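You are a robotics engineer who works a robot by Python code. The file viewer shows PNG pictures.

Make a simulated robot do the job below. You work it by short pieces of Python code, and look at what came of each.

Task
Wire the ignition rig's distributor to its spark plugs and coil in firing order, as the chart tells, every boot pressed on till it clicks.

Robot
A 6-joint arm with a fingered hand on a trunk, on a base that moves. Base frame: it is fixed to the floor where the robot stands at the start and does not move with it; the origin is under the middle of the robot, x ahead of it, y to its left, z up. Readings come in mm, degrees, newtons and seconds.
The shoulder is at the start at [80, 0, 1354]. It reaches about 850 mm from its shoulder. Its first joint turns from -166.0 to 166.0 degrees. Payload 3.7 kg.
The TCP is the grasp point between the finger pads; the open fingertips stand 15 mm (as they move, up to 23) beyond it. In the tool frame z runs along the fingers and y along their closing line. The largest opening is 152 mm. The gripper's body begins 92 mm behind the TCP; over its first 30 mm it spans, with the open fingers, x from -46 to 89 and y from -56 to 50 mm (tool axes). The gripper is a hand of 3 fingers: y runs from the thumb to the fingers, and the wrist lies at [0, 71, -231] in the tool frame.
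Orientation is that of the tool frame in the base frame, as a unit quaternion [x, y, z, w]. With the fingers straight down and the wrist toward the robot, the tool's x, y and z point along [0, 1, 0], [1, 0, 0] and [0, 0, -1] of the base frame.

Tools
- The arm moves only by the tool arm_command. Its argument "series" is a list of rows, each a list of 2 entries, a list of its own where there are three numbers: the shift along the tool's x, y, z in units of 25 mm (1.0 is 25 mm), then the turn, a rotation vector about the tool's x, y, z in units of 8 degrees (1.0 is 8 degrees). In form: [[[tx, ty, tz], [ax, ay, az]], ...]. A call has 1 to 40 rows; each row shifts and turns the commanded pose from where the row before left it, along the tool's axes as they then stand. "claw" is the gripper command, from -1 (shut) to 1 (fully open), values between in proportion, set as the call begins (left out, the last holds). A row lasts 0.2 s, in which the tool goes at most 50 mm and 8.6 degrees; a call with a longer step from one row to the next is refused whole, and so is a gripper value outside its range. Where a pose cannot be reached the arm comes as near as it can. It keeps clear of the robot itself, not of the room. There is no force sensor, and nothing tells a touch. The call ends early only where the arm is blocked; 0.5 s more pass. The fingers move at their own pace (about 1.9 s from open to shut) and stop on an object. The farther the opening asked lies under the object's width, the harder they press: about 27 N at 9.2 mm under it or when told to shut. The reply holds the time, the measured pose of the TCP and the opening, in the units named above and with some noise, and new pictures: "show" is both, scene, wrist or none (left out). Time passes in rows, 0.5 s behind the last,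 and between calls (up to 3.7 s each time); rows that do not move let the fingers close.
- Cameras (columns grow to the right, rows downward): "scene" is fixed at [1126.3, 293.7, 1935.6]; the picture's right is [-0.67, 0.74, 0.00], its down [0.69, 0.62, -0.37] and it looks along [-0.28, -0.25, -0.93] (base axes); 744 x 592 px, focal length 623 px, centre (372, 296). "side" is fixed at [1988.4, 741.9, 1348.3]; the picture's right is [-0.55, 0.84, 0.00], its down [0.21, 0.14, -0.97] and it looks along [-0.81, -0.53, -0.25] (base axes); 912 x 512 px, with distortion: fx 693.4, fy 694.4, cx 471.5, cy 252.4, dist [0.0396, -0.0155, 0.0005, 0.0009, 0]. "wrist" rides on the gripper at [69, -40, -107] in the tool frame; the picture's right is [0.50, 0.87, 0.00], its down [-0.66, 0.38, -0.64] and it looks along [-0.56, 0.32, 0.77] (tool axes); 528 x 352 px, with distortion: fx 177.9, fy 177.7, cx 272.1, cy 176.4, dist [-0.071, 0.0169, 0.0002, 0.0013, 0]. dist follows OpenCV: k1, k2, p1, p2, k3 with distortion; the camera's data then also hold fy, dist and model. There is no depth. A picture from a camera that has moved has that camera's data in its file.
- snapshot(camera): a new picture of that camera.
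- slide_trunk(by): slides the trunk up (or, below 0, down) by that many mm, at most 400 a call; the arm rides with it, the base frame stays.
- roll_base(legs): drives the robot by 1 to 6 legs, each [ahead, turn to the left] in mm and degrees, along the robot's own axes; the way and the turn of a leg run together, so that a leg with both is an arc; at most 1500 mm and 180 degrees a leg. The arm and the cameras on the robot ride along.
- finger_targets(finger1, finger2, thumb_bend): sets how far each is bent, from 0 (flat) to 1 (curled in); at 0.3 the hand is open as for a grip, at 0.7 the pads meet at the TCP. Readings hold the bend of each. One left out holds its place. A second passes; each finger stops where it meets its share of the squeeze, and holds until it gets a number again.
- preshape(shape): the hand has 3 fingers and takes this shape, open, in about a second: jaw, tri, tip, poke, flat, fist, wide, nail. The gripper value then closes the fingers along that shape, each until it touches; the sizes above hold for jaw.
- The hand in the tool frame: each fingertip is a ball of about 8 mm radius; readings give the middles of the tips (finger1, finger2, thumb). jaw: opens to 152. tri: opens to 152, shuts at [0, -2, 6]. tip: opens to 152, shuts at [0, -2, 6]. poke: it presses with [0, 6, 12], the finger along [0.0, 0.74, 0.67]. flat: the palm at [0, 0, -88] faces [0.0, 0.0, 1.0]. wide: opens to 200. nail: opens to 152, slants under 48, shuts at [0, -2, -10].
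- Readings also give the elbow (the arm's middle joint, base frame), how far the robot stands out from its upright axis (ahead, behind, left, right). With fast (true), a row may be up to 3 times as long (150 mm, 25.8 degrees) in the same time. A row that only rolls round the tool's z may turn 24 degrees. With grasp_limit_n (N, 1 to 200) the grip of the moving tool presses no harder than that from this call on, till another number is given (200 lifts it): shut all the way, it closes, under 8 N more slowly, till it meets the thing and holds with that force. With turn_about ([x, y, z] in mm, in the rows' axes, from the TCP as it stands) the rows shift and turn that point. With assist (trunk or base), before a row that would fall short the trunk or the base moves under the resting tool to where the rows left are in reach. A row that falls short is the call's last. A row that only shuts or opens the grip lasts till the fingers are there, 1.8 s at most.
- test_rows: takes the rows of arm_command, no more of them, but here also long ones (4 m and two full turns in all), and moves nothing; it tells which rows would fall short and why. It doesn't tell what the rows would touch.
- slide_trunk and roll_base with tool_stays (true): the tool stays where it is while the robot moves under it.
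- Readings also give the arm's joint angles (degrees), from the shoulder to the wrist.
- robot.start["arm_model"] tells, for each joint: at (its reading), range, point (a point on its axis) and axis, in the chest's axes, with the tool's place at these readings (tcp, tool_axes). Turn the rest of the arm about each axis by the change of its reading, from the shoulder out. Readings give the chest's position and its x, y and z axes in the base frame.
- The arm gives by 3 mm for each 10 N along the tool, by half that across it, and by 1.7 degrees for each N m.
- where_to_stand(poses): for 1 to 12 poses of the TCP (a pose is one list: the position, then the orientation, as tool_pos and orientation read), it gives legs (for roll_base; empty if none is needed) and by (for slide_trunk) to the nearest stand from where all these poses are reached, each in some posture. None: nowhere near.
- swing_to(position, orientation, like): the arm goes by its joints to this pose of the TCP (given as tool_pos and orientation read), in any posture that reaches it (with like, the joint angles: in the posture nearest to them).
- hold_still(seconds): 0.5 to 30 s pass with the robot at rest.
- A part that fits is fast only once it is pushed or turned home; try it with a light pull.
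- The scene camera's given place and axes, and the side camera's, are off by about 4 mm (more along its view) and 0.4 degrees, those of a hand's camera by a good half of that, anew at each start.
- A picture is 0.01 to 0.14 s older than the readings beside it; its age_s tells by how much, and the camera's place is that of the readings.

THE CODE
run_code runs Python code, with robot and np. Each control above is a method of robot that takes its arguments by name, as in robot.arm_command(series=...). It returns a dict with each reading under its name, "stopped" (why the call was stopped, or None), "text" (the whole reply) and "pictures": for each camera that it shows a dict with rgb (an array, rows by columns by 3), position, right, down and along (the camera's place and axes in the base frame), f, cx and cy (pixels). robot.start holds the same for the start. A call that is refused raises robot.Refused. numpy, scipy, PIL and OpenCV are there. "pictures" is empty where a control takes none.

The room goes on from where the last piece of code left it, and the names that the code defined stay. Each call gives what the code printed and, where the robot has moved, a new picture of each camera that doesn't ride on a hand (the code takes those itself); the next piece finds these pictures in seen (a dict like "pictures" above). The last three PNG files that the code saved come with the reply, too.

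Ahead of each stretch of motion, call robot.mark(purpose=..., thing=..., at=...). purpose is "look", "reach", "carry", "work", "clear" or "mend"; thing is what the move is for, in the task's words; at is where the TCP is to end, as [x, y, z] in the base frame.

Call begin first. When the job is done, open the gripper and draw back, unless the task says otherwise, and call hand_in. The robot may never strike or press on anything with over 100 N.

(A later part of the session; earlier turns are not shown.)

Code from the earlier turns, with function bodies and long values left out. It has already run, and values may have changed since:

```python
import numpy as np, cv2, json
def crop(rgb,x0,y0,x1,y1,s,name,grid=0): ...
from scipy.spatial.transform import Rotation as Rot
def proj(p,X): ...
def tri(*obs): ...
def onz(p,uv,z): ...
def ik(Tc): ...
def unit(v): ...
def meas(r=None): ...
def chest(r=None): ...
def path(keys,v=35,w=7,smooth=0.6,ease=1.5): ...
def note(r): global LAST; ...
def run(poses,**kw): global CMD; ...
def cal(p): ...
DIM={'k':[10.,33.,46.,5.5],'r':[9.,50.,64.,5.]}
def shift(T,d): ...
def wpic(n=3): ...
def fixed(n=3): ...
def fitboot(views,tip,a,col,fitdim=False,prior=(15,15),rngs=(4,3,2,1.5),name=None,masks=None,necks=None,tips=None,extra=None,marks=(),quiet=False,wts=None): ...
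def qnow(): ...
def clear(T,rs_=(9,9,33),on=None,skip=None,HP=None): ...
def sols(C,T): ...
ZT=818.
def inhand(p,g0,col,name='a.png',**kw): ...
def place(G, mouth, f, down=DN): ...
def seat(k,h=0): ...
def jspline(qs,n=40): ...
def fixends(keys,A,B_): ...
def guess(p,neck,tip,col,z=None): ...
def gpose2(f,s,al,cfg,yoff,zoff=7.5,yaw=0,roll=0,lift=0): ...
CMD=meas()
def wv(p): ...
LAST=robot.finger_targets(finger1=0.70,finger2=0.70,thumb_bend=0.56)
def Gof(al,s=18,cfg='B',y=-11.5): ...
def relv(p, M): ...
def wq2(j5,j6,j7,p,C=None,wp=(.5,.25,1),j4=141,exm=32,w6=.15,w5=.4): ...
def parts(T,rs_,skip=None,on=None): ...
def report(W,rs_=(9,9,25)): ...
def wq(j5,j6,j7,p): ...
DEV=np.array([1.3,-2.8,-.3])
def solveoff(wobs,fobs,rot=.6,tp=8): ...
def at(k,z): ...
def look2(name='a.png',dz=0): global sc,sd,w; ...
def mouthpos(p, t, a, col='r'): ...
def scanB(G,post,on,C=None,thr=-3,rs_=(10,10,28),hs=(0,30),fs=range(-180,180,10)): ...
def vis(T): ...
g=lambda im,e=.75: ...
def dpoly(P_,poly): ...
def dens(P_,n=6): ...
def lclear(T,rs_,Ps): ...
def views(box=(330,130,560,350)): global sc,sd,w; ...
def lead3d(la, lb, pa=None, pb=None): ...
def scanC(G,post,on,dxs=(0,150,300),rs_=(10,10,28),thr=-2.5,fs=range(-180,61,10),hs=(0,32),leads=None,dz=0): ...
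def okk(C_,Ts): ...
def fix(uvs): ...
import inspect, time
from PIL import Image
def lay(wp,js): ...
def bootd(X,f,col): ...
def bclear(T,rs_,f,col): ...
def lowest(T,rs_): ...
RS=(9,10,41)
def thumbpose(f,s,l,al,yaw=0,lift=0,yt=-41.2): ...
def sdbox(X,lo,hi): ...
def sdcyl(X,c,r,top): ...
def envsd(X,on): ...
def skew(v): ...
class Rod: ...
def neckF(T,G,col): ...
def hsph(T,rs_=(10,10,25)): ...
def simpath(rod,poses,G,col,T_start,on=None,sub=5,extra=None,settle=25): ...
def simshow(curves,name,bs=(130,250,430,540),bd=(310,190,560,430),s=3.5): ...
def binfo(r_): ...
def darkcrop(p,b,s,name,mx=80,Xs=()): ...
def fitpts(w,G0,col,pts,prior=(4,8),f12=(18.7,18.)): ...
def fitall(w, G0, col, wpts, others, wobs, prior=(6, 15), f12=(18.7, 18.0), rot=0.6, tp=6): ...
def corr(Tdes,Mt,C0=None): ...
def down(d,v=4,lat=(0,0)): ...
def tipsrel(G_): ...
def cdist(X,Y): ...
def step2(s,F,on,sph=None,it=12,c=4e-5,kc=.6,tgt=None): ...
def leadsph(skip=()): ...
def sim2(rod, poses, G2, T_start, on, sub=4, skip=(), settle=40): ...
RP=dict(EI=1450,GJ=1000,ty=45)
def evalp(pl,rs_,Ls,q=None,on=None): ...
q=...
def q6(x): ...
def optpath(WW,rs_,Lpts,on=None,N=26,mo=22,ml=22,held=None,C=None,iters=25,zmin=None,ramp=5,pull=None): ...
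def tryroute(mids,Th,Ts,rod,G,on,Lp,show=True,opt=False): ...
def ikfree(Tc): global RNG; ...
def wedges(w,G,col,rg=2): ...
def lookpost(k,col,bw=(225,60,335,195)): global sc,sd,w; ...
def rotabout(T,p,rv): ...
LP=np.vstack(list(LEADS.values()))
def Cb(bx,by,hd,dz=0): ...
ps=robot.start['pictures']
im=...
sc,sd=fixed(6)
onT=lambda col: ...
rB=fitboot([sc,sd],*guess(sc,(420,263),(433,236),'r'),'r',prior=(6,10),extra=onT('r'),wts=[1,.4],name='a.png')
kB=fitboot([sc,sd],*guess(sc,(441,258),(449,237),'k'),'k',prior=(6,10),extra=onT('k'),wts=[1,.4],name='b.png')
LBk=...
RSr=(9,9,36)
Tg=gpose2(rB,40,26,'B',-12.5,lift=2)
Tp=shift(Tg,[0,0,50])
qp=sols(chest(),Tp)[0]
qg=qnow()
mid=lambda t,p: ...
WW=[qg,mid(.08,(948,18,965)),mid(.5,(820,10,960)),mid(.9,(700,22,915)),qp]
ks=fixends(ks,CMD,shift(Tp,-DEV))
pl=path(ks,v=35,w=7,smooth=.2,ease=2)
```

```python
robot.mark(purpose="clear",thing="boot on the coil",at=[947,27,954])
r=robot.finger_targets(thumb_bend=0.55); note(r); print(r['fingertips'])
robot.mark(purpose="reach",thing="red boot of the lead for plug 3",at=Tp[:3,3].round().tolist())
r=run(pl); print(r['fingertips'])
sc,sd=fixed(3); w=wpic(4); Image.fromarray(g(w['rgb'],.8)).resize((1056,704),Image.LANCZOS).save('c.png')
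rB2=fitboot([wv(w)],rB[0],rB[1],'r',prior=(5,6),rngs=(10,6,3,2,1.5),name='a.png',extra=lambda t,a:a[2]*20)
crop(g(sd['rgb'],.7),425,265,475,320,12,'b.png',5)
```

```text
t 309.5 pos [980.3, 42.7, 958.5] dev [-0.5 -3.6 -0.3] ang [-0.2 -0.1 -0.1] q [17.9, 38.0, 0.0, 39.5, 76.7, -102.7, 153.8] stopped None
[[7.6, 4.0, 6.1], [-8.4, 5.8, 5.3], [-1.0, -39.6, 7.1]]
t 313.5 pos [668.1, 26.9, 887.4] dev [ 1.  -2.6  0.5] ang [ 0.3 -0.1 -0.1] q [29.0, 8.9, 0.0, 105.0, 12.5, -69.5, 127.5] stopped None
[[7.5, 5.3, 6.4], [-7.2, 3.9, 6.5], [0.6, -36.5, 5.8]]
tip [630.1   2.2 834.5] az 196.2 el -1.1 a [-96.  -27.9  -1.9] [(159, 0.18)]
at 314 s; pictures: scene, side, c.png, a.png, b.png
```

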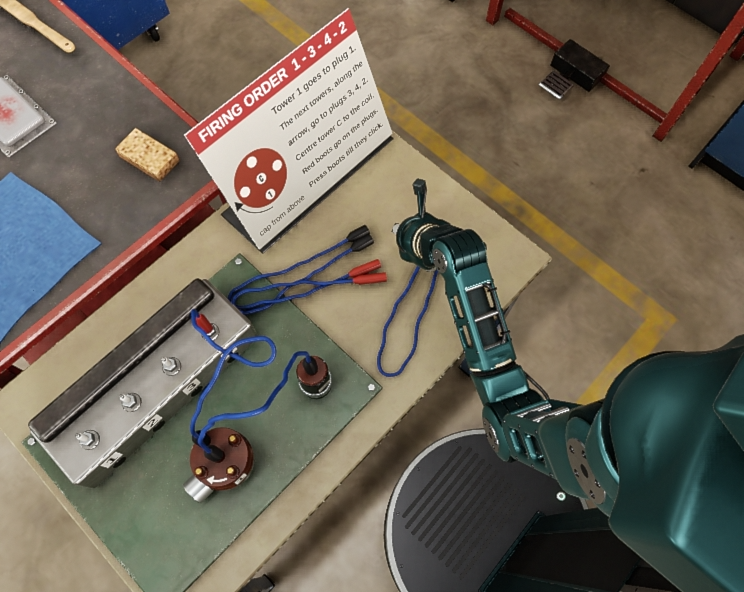

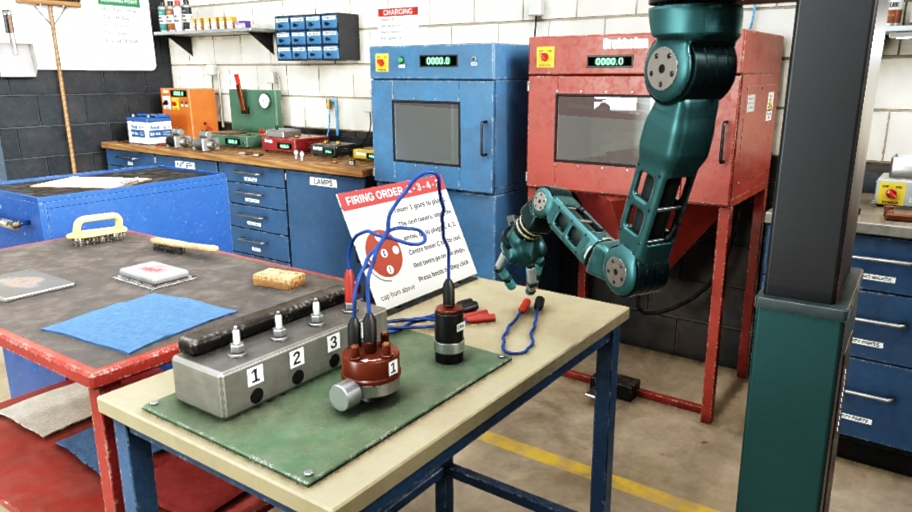

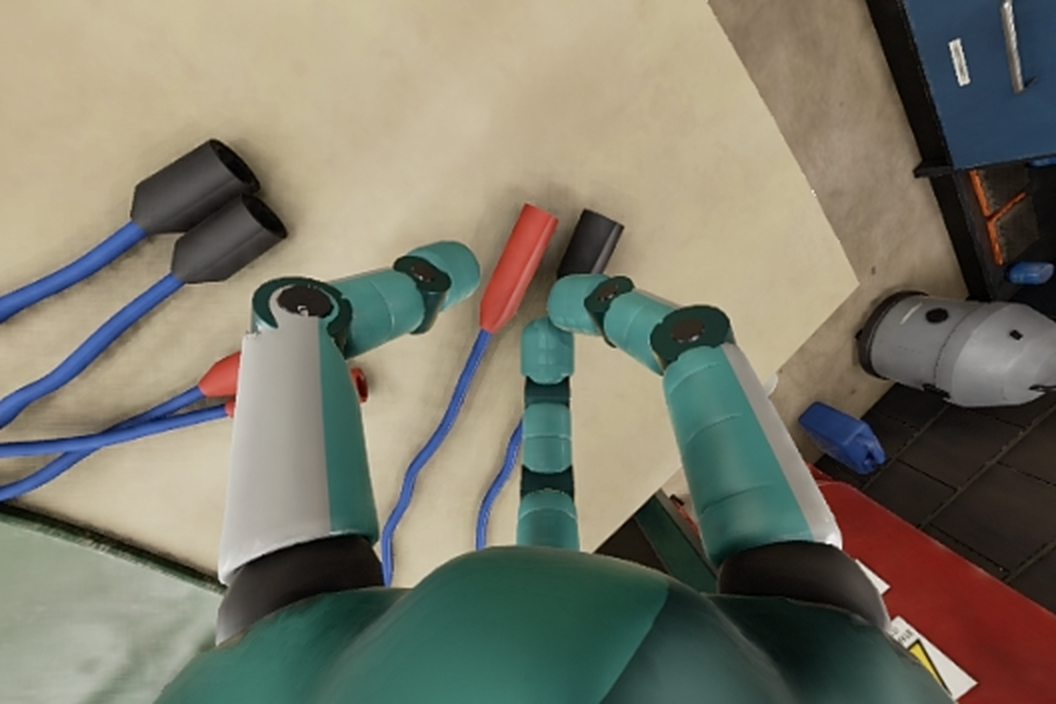

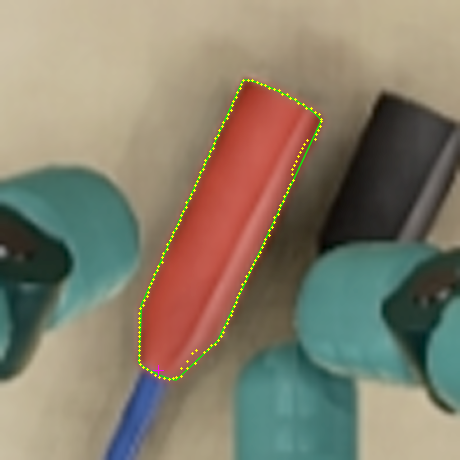

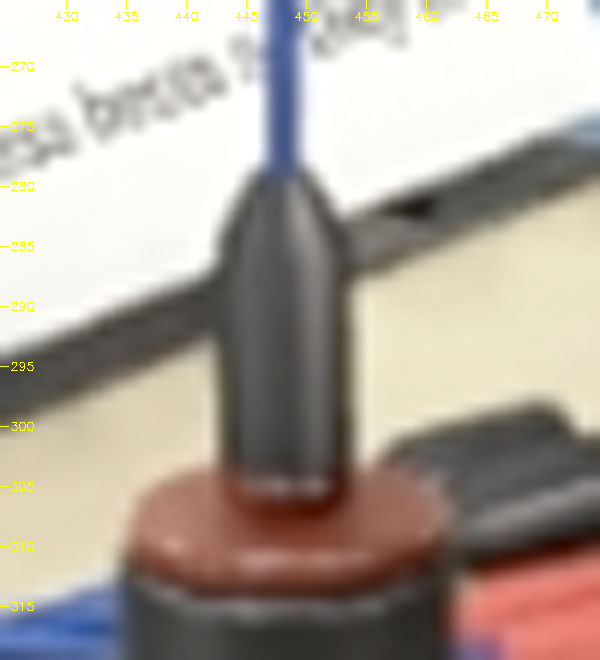

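```python
v_=wv(w)
kk=guess(v_,(88,135),(132,108),'k'); f1_=fitboot([v_],*kk,'k',prior=(8,10),rngs=(8,5,3,2,1.5),extra=lambda t,a:a[2]*40,name='a.png')
f2_=fitboot([v_],kB[0],kB[1],'k',prior=(8,5),rngs=(8,5,3,2,1.5),extra=lambda t,a:a[2]*40,name='b.png')
f3_=fitboot([v_],*rB2[:2],'r',fitdim=True,prior=(15,6),rngs=(3,2,1.5),extra=lambda t,a:np.r_[a[2]*40,(t[2]-828.5)*3])
for uvw,uvs in [((243.5,165),(420,262.5)),((88,135),(351,249.5)),((66.5,112),(348,238.5))]: print(tri((v_,uvw),(sc0 if False else sc,uvs)))
M=meas(); ft=np.array(LAST['fingertips'])@M[:3,:3].T+M[:3,3]; print([proj(sd,x) for x in ft]); crop(g(sd['rgb'],.7),490,265,555,325,14,'c.png',5)
```

```text
tip [713.4 -87.1 830.6] az 164.4 el 0.5 a [-96.3  26.8   0.9] [(118, 0.09)]
tip [610.   27.3 834. ] az 199.7 el 1.8 a [-94.1 -33.7   3.1] [(86, 0.1)]
tip [628.8   2.8 828.6] az 196.3 el -1.0 a [-96.  -28.1  -1.7] dim [ 9.2 52.7 64.7  4.3] [(159, 0.18)]
(array([690.7,  21.9, 830.6]), [np.float64(0.7695062427097925), np.float64(0.7695062427099808)])
(array([ 758.6, -100. ,  827.8]), [np.float64(2.826456346710721), np.float64(2.826456346710837)])
(array([ 747.9, -116.9,  836.5]), [np.float64(2.1286158893773126), np.float64(2.1286158893773526)])
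[array([531.1, 283.7]), array([529.1, 288. ]), array([512.5, 284. ])]
at 314 s; pictures: a.png, b.png, c.png
```

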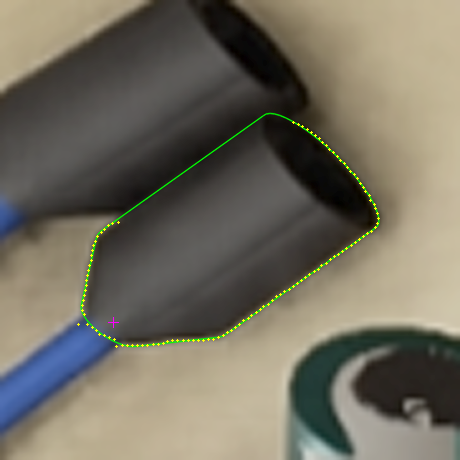

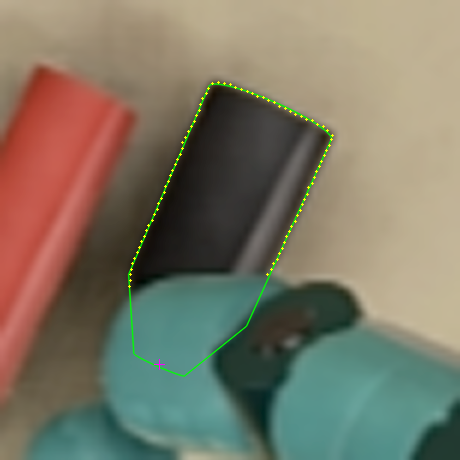

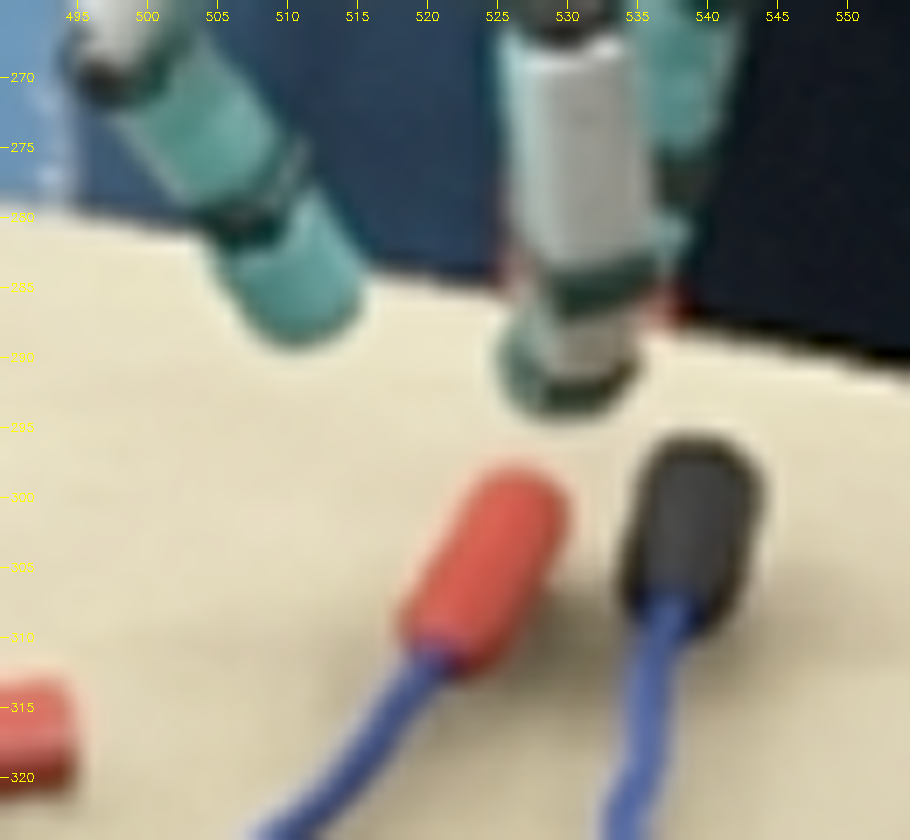

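```python
dv=meas()[:3,3]-CMD[:3,3]; a_=unit([rB2[1][0],rB2[1][1],0]); rB3=(np.array([629.7,2.4,833.]),a_)
Tg=gpose2(rB3,40,26,'B',-13,lift=2.2); print(Tg[:3,3])
pl=path([CMD,shift(Tg,-dv+[0,0,14]),shift(Tg,-dv)],v=13,w=4,smooth=.3,ease=1.4)
robot.mark(purpose="reach",thing="red boot of the lead for plug 3",at=Tg[:3,3].round().tolist())
r=run(pl); print(r['fingertips']); w=wpic(4); sc,sd=fixed(3)
k3=fitboot([wv(w)],rB3[0],rB3[1],'r',prior=(5,5),rngs=(8,5,3,2,1.5),name='a.png')
Mi=np.linalg.inv(meas()); tipsrel((Mi[:3,:3]@k3[0]+Mi[:3,3],Mi[:3,:3]@k3[1])); crop(g(sd['rgb'],.7),490,275,555,330,14,'c.png',5)
```

```text
[667.6  27.  841.9]
t 314.8 pos [667.8, 27.2, 842.2] dev [ 1.2 -2.4  0.8] ang [ 0.1 -0.1 -0.2] q [29.1, 7.0, 0.0, 97.2, 14.1, -59.8, 123.9] stopped None
[[7.5, 5.3, 6.4], [-7.2, 3.9, 6.5], [0.6, -36.5, 5.8]]
tip [630.3   1.2 835.1] az 196.7 el 0.7 a [-95.8 -28.8   1.3] [(210, 0.2)]
G [ 35.8 -14.6  25.3] [90.5 -1.2 42.6] s [33.9 47.1 39.8] h [-4.9  1.4 -2.8] lat [ 19.5  17.9 -22.4]
at 315 s; pictures: scene, side, a.png, c.png
```

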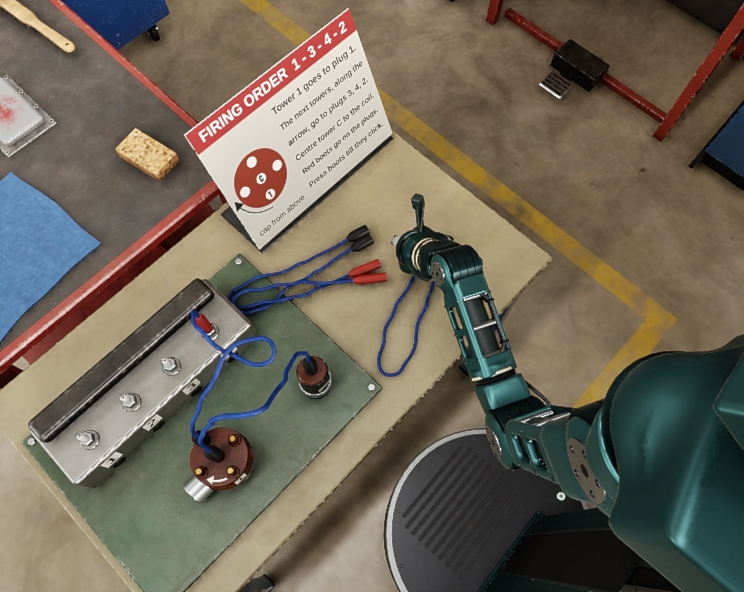

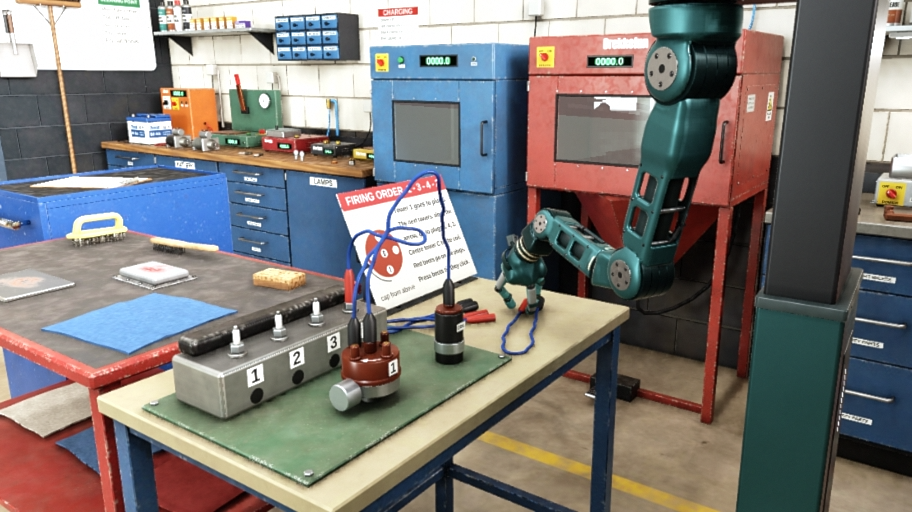

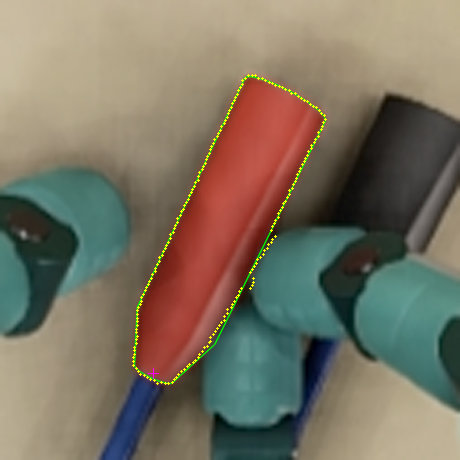

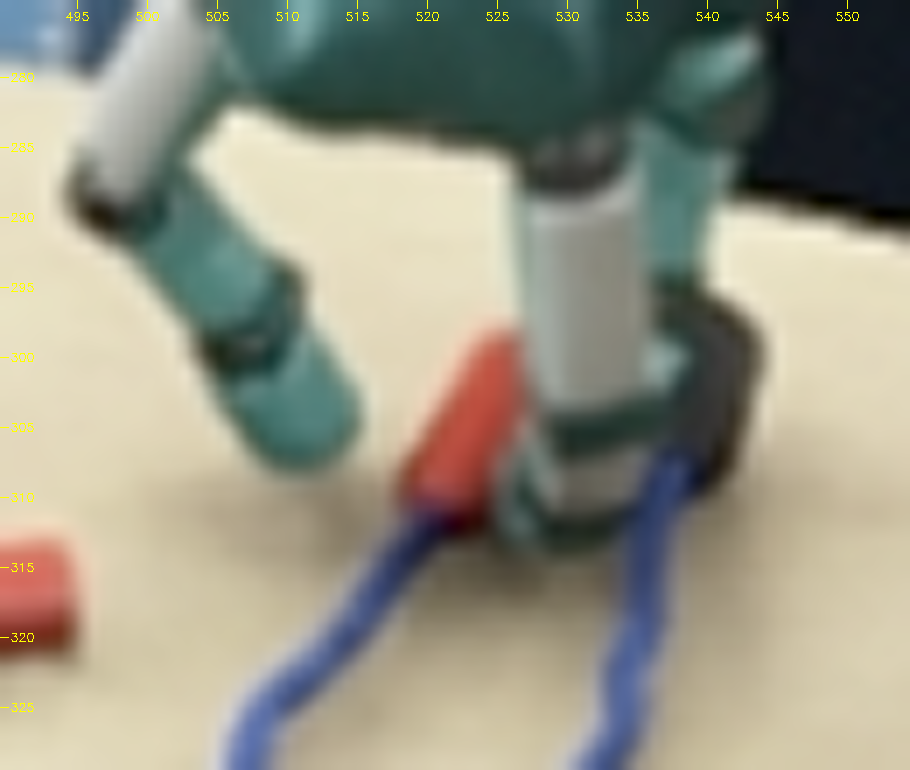

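```python
r=robot.finger_targets(finger1=0.70,finger2=0.70,thumb_bend=0.75); note(r); print(r['fingertips'],r['bend'])
w=wpic(4); sc,sd=fixed(3); G=inhand(w,(np.array([35.8,-10.5,25.3]),unit([.905,0.03,.426])),'r',rngs=(8,5,3,2,1.5)); G_pick=G
crop(sc['rgb'],365,225,465,385,6,'b.png',10)
```

```text
t 316.1 pos [667.5, 25.3, 842.3] dev [ 0.9 -4.3  0.9] ang [-0.3 -0.  -0.2] q [29.1, 7.0, 0.0, 97.4, 14.3, -59.8, 123.9] stopped None
[[9.1, 5.3, 6.6], [-9.2, 4.8, 6.4], [-0.4, -20.0, 8.7]] [0.69, 0.68, 0.67]
mouth in tool [34.5 -7.4 27.3] axis [89.9  7.8 43. ] tilt 25.5 tips s [30.8 47.4 40.4] dist [17.  15.9  9.7] h [-8.3 -0.6 -1.4]
at 316 s; pictures: scene, side, a.png, b.png
```

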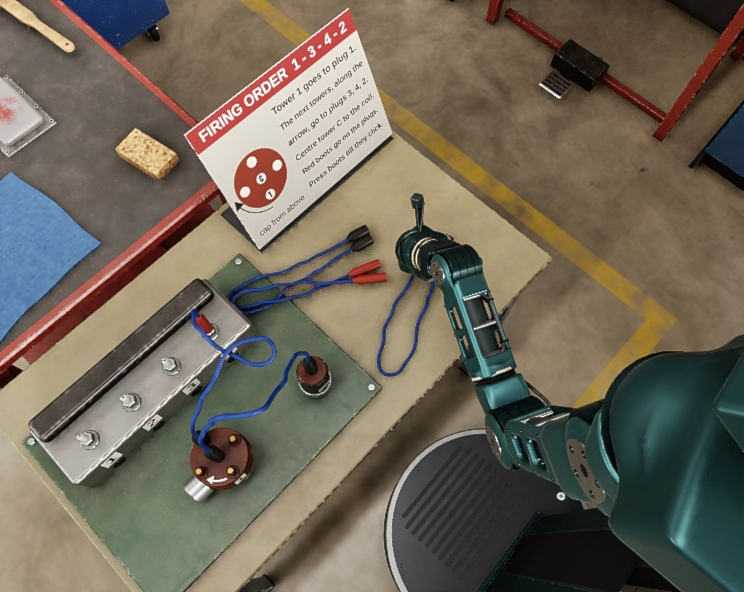

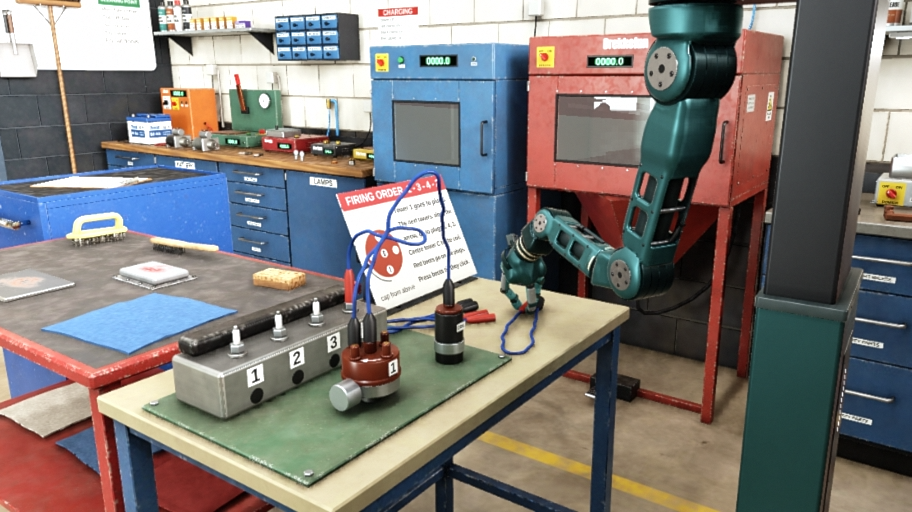

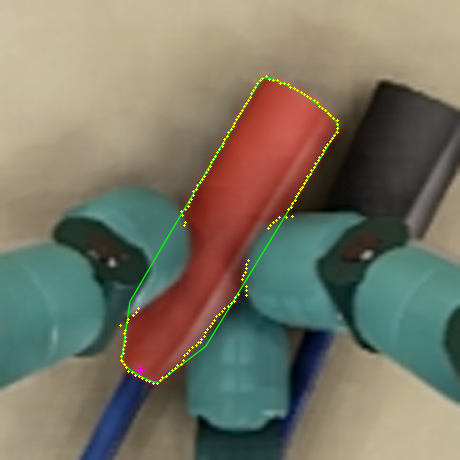

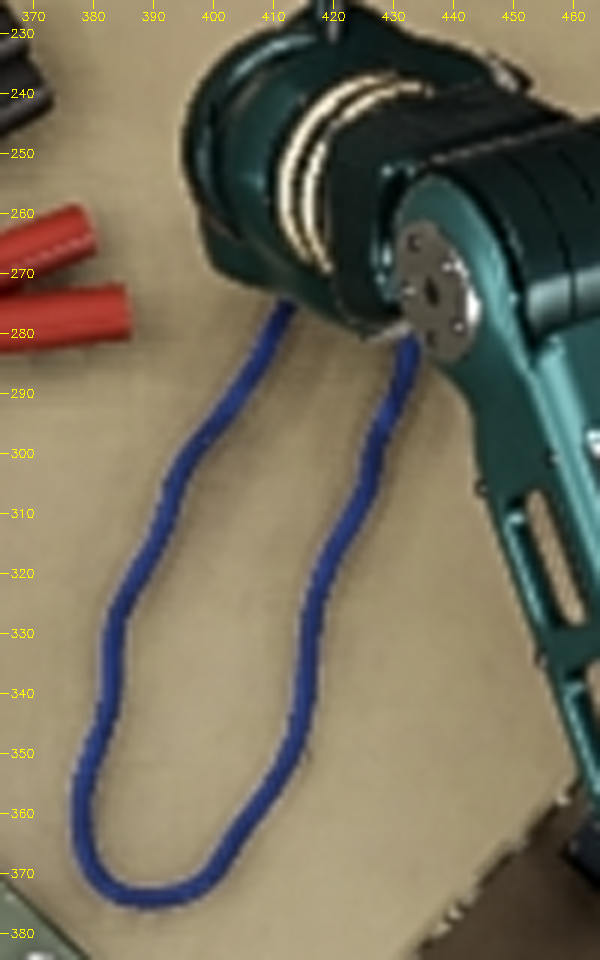

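```python
M=meas(); Mz=shift(M,[0,0,-6]); F0=neckF(Mz,G,'r')
px=[(412,275),(405,288),(395,302),(391,314),(384,328),(383,343),(378.5,357),(380,370),(389,374),(399,371),(408,359),(414.5,347),(416,330),(419,317),(425.5,306),(429,291),(433,281),(437,270)]
zs_=[826,824]+[821.8]*13+[823,825,827]
P0=np.array([F0[:3,3]]+[onz(sc,u,z) for u,z in zip(px,zs_)]+[kB[0]-kB[1]*46.1]); rodB0=Rod(P0,F0,kB[1],**RP); print(rodB0.L)
CB=Cb(1170,440,0); C0=chest()
def qat(T,C,like=None):
    s=ik(np.linalg.inv(C)@T); return None if not s else s[0] if like is None else min(s,key=lambda x:np.abs(x-like).max())
def mouthq(p,hd,C,G_=None): return qat(place(G_ or G,p,hd),C)
for p,hd_ in [((1060,110,950),-80),((1200,110,980),-80),((1330,90,1100),-70),((1380,10,1000),-75),((1380,-20,1000),-75),((1350,-20,1000),-80)]:
    print(p,hd_,[None if (q:=mouthq(p,hd_,C_1)) is None else q.round().astype(int).tolist() for C_1 in (C0,Cb(963,440,0),CB)])
```

```text
520.7013834792017
(1060, 110, 950) -80 [[-67, -13, 0, 127, -78, -105, -41], [59, -31, 0, 138, -65, -70, -46], [147, -19, 0, 131, -146, 46, 37]]
(1200, 110, 980) -80 [[-76, 10, 0, 108, -83, -113, -45], [26, -9, 0, 130, -79, -103, -49], [95, -33, 0, 146, 144, 47, 104]]
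(1330, 90, 1100) -70 [[-76, 33, 0, 99, -84, -107, -60], [22, 17, 0, 129, -81, -104, -76], None]
(1380, 10, 1000) -75 [[-70, 44, 0, 55, -75, -99, -27], [29, 22, 0, 95, -75, -96, -47], [52, -3, 0, 129, -62, -80, -63]]
(1380, -20, 1000) -75 [[-67, 46, 0, 50, -74, -96, -25], [32, 24, 0, 91, -73, -92, -46], [56, 0, 0, 125, -59, -77, -64]]
(1350, -20, 1000) -80 [[-66, 44, 0, 54, -75, -100, -26], [33, 23, 0, 93, -75, -96, -46], [58, 0, 0, 126, -61, -79, -63]]
at 316 s; pictures: none, as the robot has not moved
```

```python
def planB(mids,H,hdH,zfun=None,tag=''):
    TH_=place(G,H,hdH); WW=[qnow()]+[wq2(*j,p) for j,p in mids]+[qat(TH_,C0)]
    ks,Z=optpath(WW,(10,10,22),LP,held=(*G,'r'),N=24,ml=25,mo=25,ramp=12,pull=zfun,iters=15); ks=fixends(ks,M,TH_); p1=path(ks,v=45,w=10,smooth=.2)
    T3_=place(G,seat('p3',48),-139); W2=[qat(TH_,CB),qat(place(G,(1290,-70,1020),-105),CB),qat(T3_,CB)]
    k2,Z2=optpath(W2,(10,10,22),LP,held=(*G,'r'),N=12,ml=25,mo=25,ramp=8,C=CB,iters=15); k2=fixends(k2,TH_,T3_); p2=path(k2,v=35,w=10,smooth=.2)+path([T3_,place(G,seat('p3'),-139)],v=20)
    print(tag,[T[:3,3].round().astype(int).tolist() for T in p1[::3]],'Lclr',min(lclear(T,(10,10,22),LP) for T in p1+p2))
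    ra,oa=simpath(rodB0,p1,G,'r',Mz,sub=5,settle=30); print('  at H',binfo(ra)); rb,ob=simpath(ra,p2,G,'r',TH_,sub=4,settle=40); print('  end',binfo(rb)); print('  boot track',[x[-1].round().astype(int).tolist() for x in oa[::3]])
    return dict(ks=ks,Z=Z,k2=k2,ra=ra,rb=rb,oa=oa,ob=ob,TH=TH_)
def zprof(pts,wz=.08):
    pts=np.array(pts); return lambda t,T:(T[2,3]-np.interp(T[0,3],pts[:,0],pts[:,1]))*wz*(0.12<t<.95)
t_=time.time()
mids=[((15,-70,120),(675,30,920)),((0,-95,70),(760,60,1030)),((-40,-105,0),(920,100,1040)),((-75,-105,-40),(1080,130,1020)),((-83,-108,-55),(1250,120,1100)),((-80,-105,-55),(1380,70,1130))]
PA=planB(mids,(1380,-10,1000),-75,zprof([(660,950),(760,1040),(1100,1030),(1300,1150),(1400,1150)]),'A'); print(time.time()-t_)
simshow(PA['oa'][::5][:6]+[PA['oa'][-1],PA['ob'][-1]],'a.png',s=1.9,bs=(20,220,480,592),bd=(170,130,600,480))
```

```text
A [[669, 26, 852], [682, 37, 933], [719, 52, 1004], [783, 68, 1036], [859, 82, 1038], [948, 93, 1032], [1071, 92, 1037], [1192, 72, 1087], [1304, 32, 1133], [1370, 7, 1074]] Lclr 17.2
  at H mouth [971.  82. 836.] az 175 el -31
  end mouth [945.  76. 836.] az 174 el -29
  boot track [[614, 30, 829], [614, 31, 829], [614, 35, 828], [616, 30, 829], [615, 30, 829], [613, 32, 829], [629, 41, 829], [753, 62, 829], [862, 74, 829], [935, 81, 837], [973, 81, 837]]
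21.795801639556885
at 316 s; pictures: a.png
```

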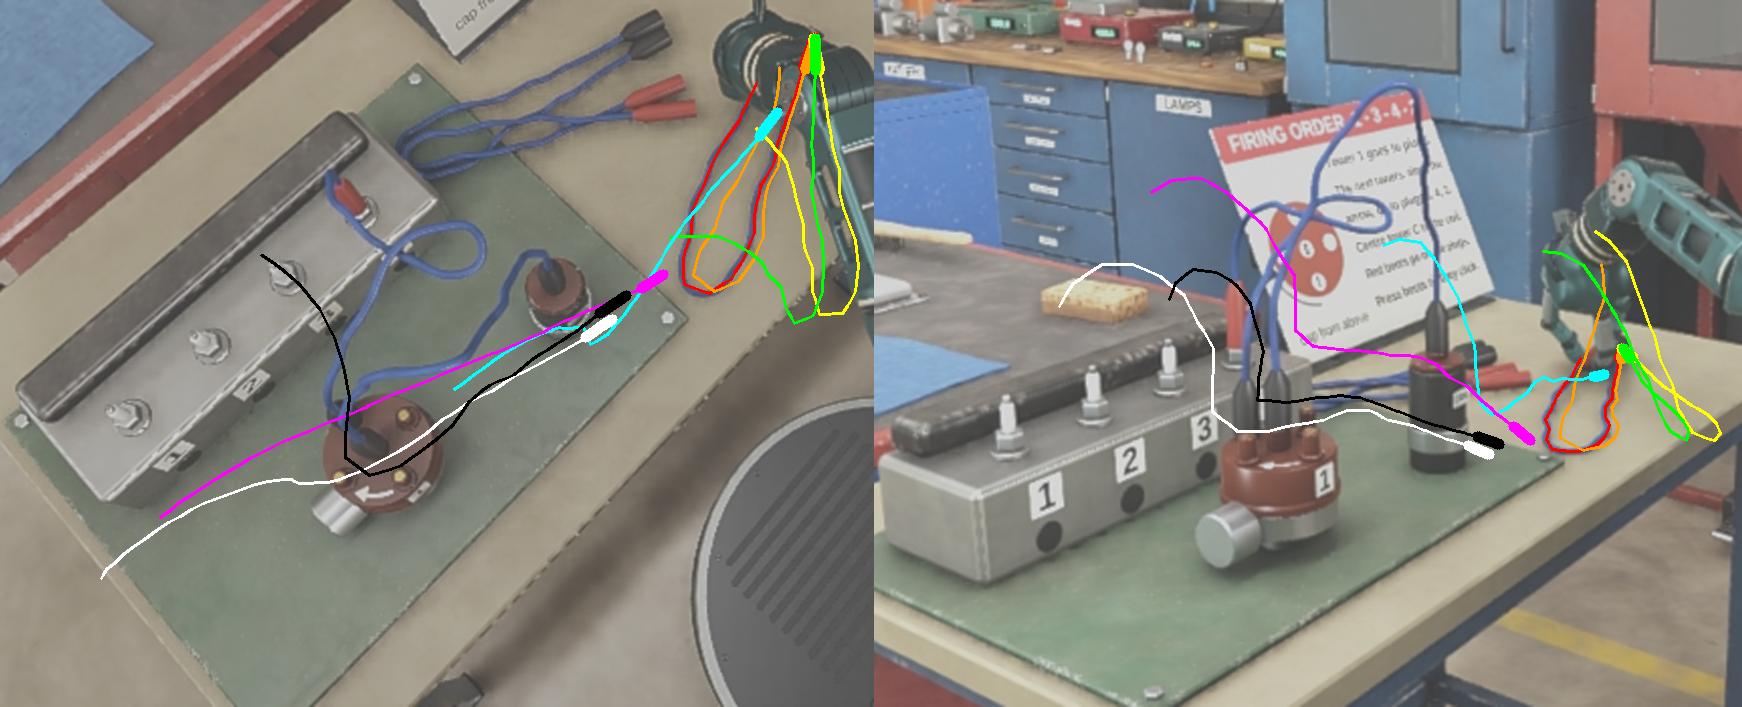

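```python
def mk(p,hd_,C,tilt=0):
    q=qat(place(G,p,hd_),C); 
    if q is None: print('noik',p,hd_)
    return q
def planB2(pts,tag=''):
    TH_=place(G,*pts[-1]); W1=[qnow()]+[wq2(*j,p) for j,p in mids[:3]]+[mk(*pts[0],C0)]
    k1,Z=optpath(W1,(10,10,22),LP,held=(*G,'r'),N=18,ml=25,mo=25,ramp=12,pull=zprof([(660,950),(760,1040),(1100,1040)]),iters=12)
    ks=jspline([q6(z) for z in Z[::3]]+[q6(Z[-1])]+[mk(*p,C0) for p in pts[1:]],150); ks=fixends(ks,M,TH_); p1=path(ks,v=45,w=10,smooth=.3)
    T3_=place(G,seat('p3',48),-139); W2=[qat(TH_,CB),qat(place(G,(1260,-90,1020),-110),CB),qat(T3_,CB)]
    k2,Z2=optpath(W2,(10,10,22),LP,held=(*G,'r'),N=12,ml=25,mo=25,ramp=8,C=CB,iters=12); k2=fixends(k2,TH_,T3_); p2=path(k2,v=35,w=10,smooth=.2)+path([T3_,place(G,seat('p3'),-139)],v=20)
    print(tag,len(p1),'Lclr',min(lclear(T,(10,10,22),LP) for T in p1+p2))
    ra,oa=simpath(rodB0,p1,G,'r',Mz,sub=7,settle=30); print('  at H',binfo(ra)); rb,ob=simpath(ra,p2,G,'r',TH_,sub=4,settle=40); print('  end',binfo(rb)); print('  boot track',[x[-1].round().astype(int).tolist() for x in oa[12::2]])
    return dict(ks=ks,k2=k2,ra=ra,rb=rb,oa=oa,ob=ob,TH=TH_,p1=p1)
t_=time.time()
PB_=planB2([((1090,115,1000),-80),((1250,120,1130),-72),((1380,110,1290),-62),((1410,60,1270),-62),((1390,0,1130),-68),((1350,-50,1030),-76)],'B'); print(time.time()-t_)
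simshow(PB_['oa'][20::4][:6]+[PB_['oa'][-1],PB_['ob'][-1]],'a.png',s=1.9,bs=(20,220,480,592),bd=(170,100,600,480))
```

```text
B 43 Lclr 17.2
  at H mouth [1340.   70.  834.] az 329 el -80
  end mouth [1339.   60.  835.] az 52 el -50
  boot track [[606, 20, 829], [605, 18, 829], [605, 17, 829], [604, 17, 829], [603, 17, 829], [608, 24, 829], [668, 40, 829], [766, 62, 829], [881, 108, 829], [1076, 156, 840], [1266, 190, 948], [1329, 185, 1015], [1354, 121, 966], [1346, 94, 885], [1339, 72, 837], [1339, 71, 837]]
31.06304144859314
at 316 s; pictures: a.png
```

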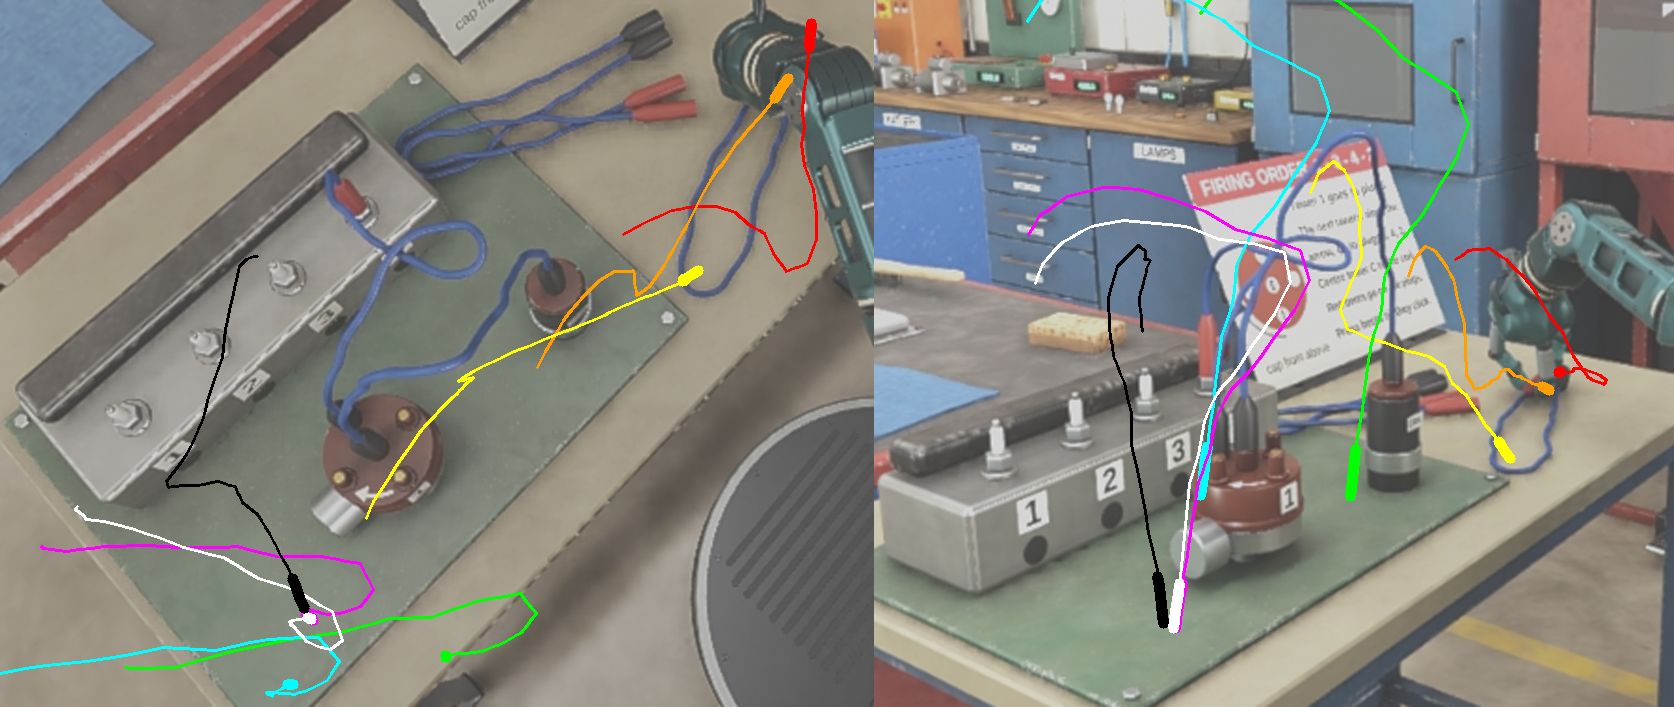

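```python
PB_=planB2([((1090,98,1005),-80),((1245,105,1115),-73),((1365,85,1205),-66),((1385,25,1160),-68),((1352,-45,1035),-76)],'B')
print([None if (q:=qat(PB_['TH'],C_1)) is None else q.round().astype(int).tolist() for C_1 in (C0,Cb(930,460,-50),Cb(963,440,0),CB)])
ks=fixends(PB_['ks'],CMD,PB_['TH']); pl=path(ks,v=32,w=7.5,smooth=.4,ease=2.5); evalp(pl,(10,10,22),{'L':LP})
simshow(PB_['oa'][18::4][:6]+[PB_['oa'][-1],PB_['ob'][-1]],'a.png',s=1.7,bs=(20,220,480,592),bd=(170,100,600,480))
```

```text
B 39 Lclr 17.2
  at H mouth [1336.   77.  834.] az 328 el -81
  end mouth [1335.   67.  835.] az 55 el -49
  boot track [[607, 16, 829], [606, 14, 829], [606, 13, 829], [605, 12, 829], [605, 12, 829], [604, 17, 829], [670, 34, 829], [772, 61, 828], [884, 113, 829], [1084, 148, 835], [1248, 133, 909], [1337, 115, 887], [1335, 78, 837], [1335, 77, 837]]
[[-63, 44, 0, 62, -75, -96, -35], [-22, 30, 0, 89, -76, -98, -48], [37, 25, 0, 97, -72, -91, -54], [63, 5, 0, 128, -53, -78, -73]]
rows 53 maxstep 7.4 minmarg 5.2 end [-62.9  44.2   0.   61.8 -74.7 -95.7 -35.5]
clear [9, 20, 36, 53, 70, 85, 99, 112, 123, 128, 133, 137, 125, 110, 97, 85, 78, 74, 74, 77, 82, 89, 87, 78, 71, 62, 51, 44, 38, 43, 46, 57, 76, 103, 108, 108, 119, 136, 156, 178, 202, 227, 254, 277, 271, 248, 223, 196, 170, 143, 118, 103, 99] (9.9, 'table', 'f2')
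L [99, 99, 99, 99, 99, 99, 99, 99, 99, 99, 99, 99, 99, 99, 98, 89, 82, 80, 81, 85, 91, 94, 82, 72, 66, 58, 47, 38, 30, 28, 36, 45, 59, 67, 63, 62, 56, 61, 64, 71, 87, 99, 99, 99, 99, 99, 99, 99, 99, 99, 99, 90, 87]
ex 31
at 316 s; pictures: a.png
```

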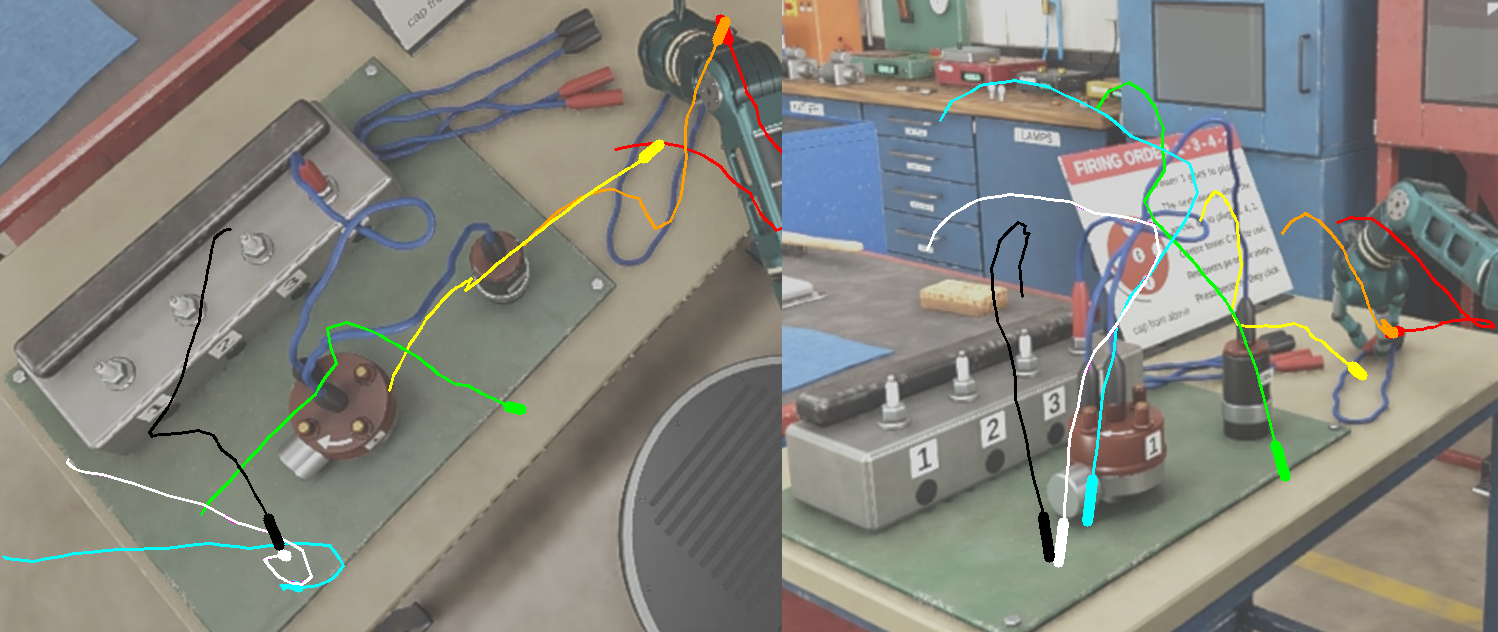

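```python
import inspect
P0=CMD.copy()
for i,T in enumerate(pl):
    d=np.linalg.norm(T[:3,3]-P0[:3,3]); a_=np.degrees(Rot.from_matrix(P0[:3,:3].T@T[:3,:3]).magnitude())
    print(i,T[:3,3].round(0),round(d,1),round(a_,1)); P0=T
print(PB_['TH'].round(2)); print(len(PB_['ks']),len(PB_['k2']))
```

```text
0 [666.  30. 845.] 3.8 1.7
1 [665.  30. 855.] 10.4 4.7
2 [664.  30. 872.] 16.3 7.2
3 [664.  31. 889.] 17.1 7.5
4 [665.  32. 906.] 17.1 7.5
5 [667.  33. 922.] 16.8 7.5
6 [671.  34. 938.] 16.2 7.5
7 [676.  36. 952.] 15.3 7.5
8 [682.  38. 965.] 14.5 7.5
9 [690.  40. 977.] 14.1 7.5
10 [698.  42. 988.] 13.7 7.5
11 [707.  43. 998.] 13.6 7.5
12 [ 717.   45. 1007.] 13.6 7.5
13 [ 729.   47. 1015.] 13.8 7.5
14 [ 741.   48. 1021.] 14.0 7.5
15 [ 753.   51. 1027.] 14.0 7.5
16 [ 767.   53. 1031.] 14.2 7.5
17 [ 781.   56. 1035.] 14.5 7.5
18 [ 795.   58. 1038.] 15.0 7.5
19 [ 811.   60. 1040.] 15.7 7.5
20 [ 827.   62. 1041.] 16.4 7.5
21 [ 843.   65. 1042.] 16.9 7.5
22 [ 860.   68. 1042.] 17.3 7.5
23 [ 878.   72. 1041.] 17.7 7.5
24 [ 896.   75. 1040.] 18.3 7.5
25 [ 915.   77. 1039.] 19.2 7.5
26 [ 935.   79. 1039.] 20.6 7.5
27 [ 957.   83. 1038.] 21.8 7.5
28 [ 979.   87. 1039.] 22.7 7.5
29 [1002.   92. 1039.] 23.1 7.5
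30 [1024.   97. 1041.] 23.2 7.5
31 [1048.  102. 1042.] 24.3 7.5
32 [1076.  107. 1044.] 28.5 7.5
33 [1107.  111. 1050.] 31.9 5.8
34 [1136.  113. 1064.] 31.9 2.7
35 [1163.  115. 1080.] 31.9 1.5
36 [1188.  118. 1099.] 31.9 1.1
37 [1213.  119. 1120.] 31.9 1.1
38 [1236.  120. 1142.] 31.9 1.2
39 [1258.  117. 1164.] 31.9 1.4
40 [1281.  112. 1187.] 31.9 1.4
41 [1303.  108. 1209.] 31.9 1.4
42 [1326.  105. 1231.] 31.9 1.5
43 [1353.  101. 1247.] 31.7 2.3
44 [1379.   91. 1236.] 29.8 4.2
45 [1388.   65. 1219.] 31.6 0.8
46 [1390.   39. 1202.] 31.9 2.1
47 [1390.   18. 1178.] 31.8 1.7
48 [1385.    0. 1152.] 31.9 1.7
49 [1378.  -14. 1124.] 31.9 1.7
50 [1368.  -25. 1098.] 29.9 1.6
51 [1362.  -31. 1082.] 18.3 1.0
52 [1360.  -33. 1077.] 5.6 0.3
[[  -0.2    1.     0.2 1359.5]
 [   0.4    0.3   -0.9  -32.7]
 [  -0.9   -0.1   -0.4 1077.2]
 [   0.     0.     0.     1. ]]
150 36
at 316 s; pictures: none, as the robot has not moved
```

```python
s1=path([CMD]+pl[:13],v=35,w=8,smooth=0,ease=1.2); s2=path(pl[12:],v=36,w=8.2,smooth=0,ease=1.5)
print(len(s1),len(s2))
robot.mark(purpose='carry',thing='red boot of the lead for plug 3',at=PB_['TH'][:3,3].tolist())
r=run(s1); print(r['fingertips'])
sc,sd=fixed(2); w=wpic(2)
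Image.fromarray(g(w['rgb'],.8)).resize((1056,704),Image.LANCZOS).save('c.png')
crop(g(sc['rgb'],.8),150,0,620,400,3,'a.png',50)
Gn=inhand(w,G,'r',name='b.png')
```

```text
13 37
t 319.2 pos [718.5, 41.8, 1006.2] dev [ 1.1 -3.2 -0.6] ang [ 0.2  0.1 -0. ] q [4.8, -4.6, 0.0, 126.3, -21.9, -83.7, 65.8] stopped None
[[9.1, 5.1, 5.9], [-8.1, 4.9, 5.9], [-0.4, -20.0, 8.7]]
mouth in tool [36.  -7.6 23.3] axis [94.   7.8 33.2] tilt 19.4 tips s [30.1 46.3 40.1] dist [16.8 16.3  9.4] h [-7.8 -2.1 -1.4]
at 321 s; pictures: scene, side, c.png, a.png, b.png
```

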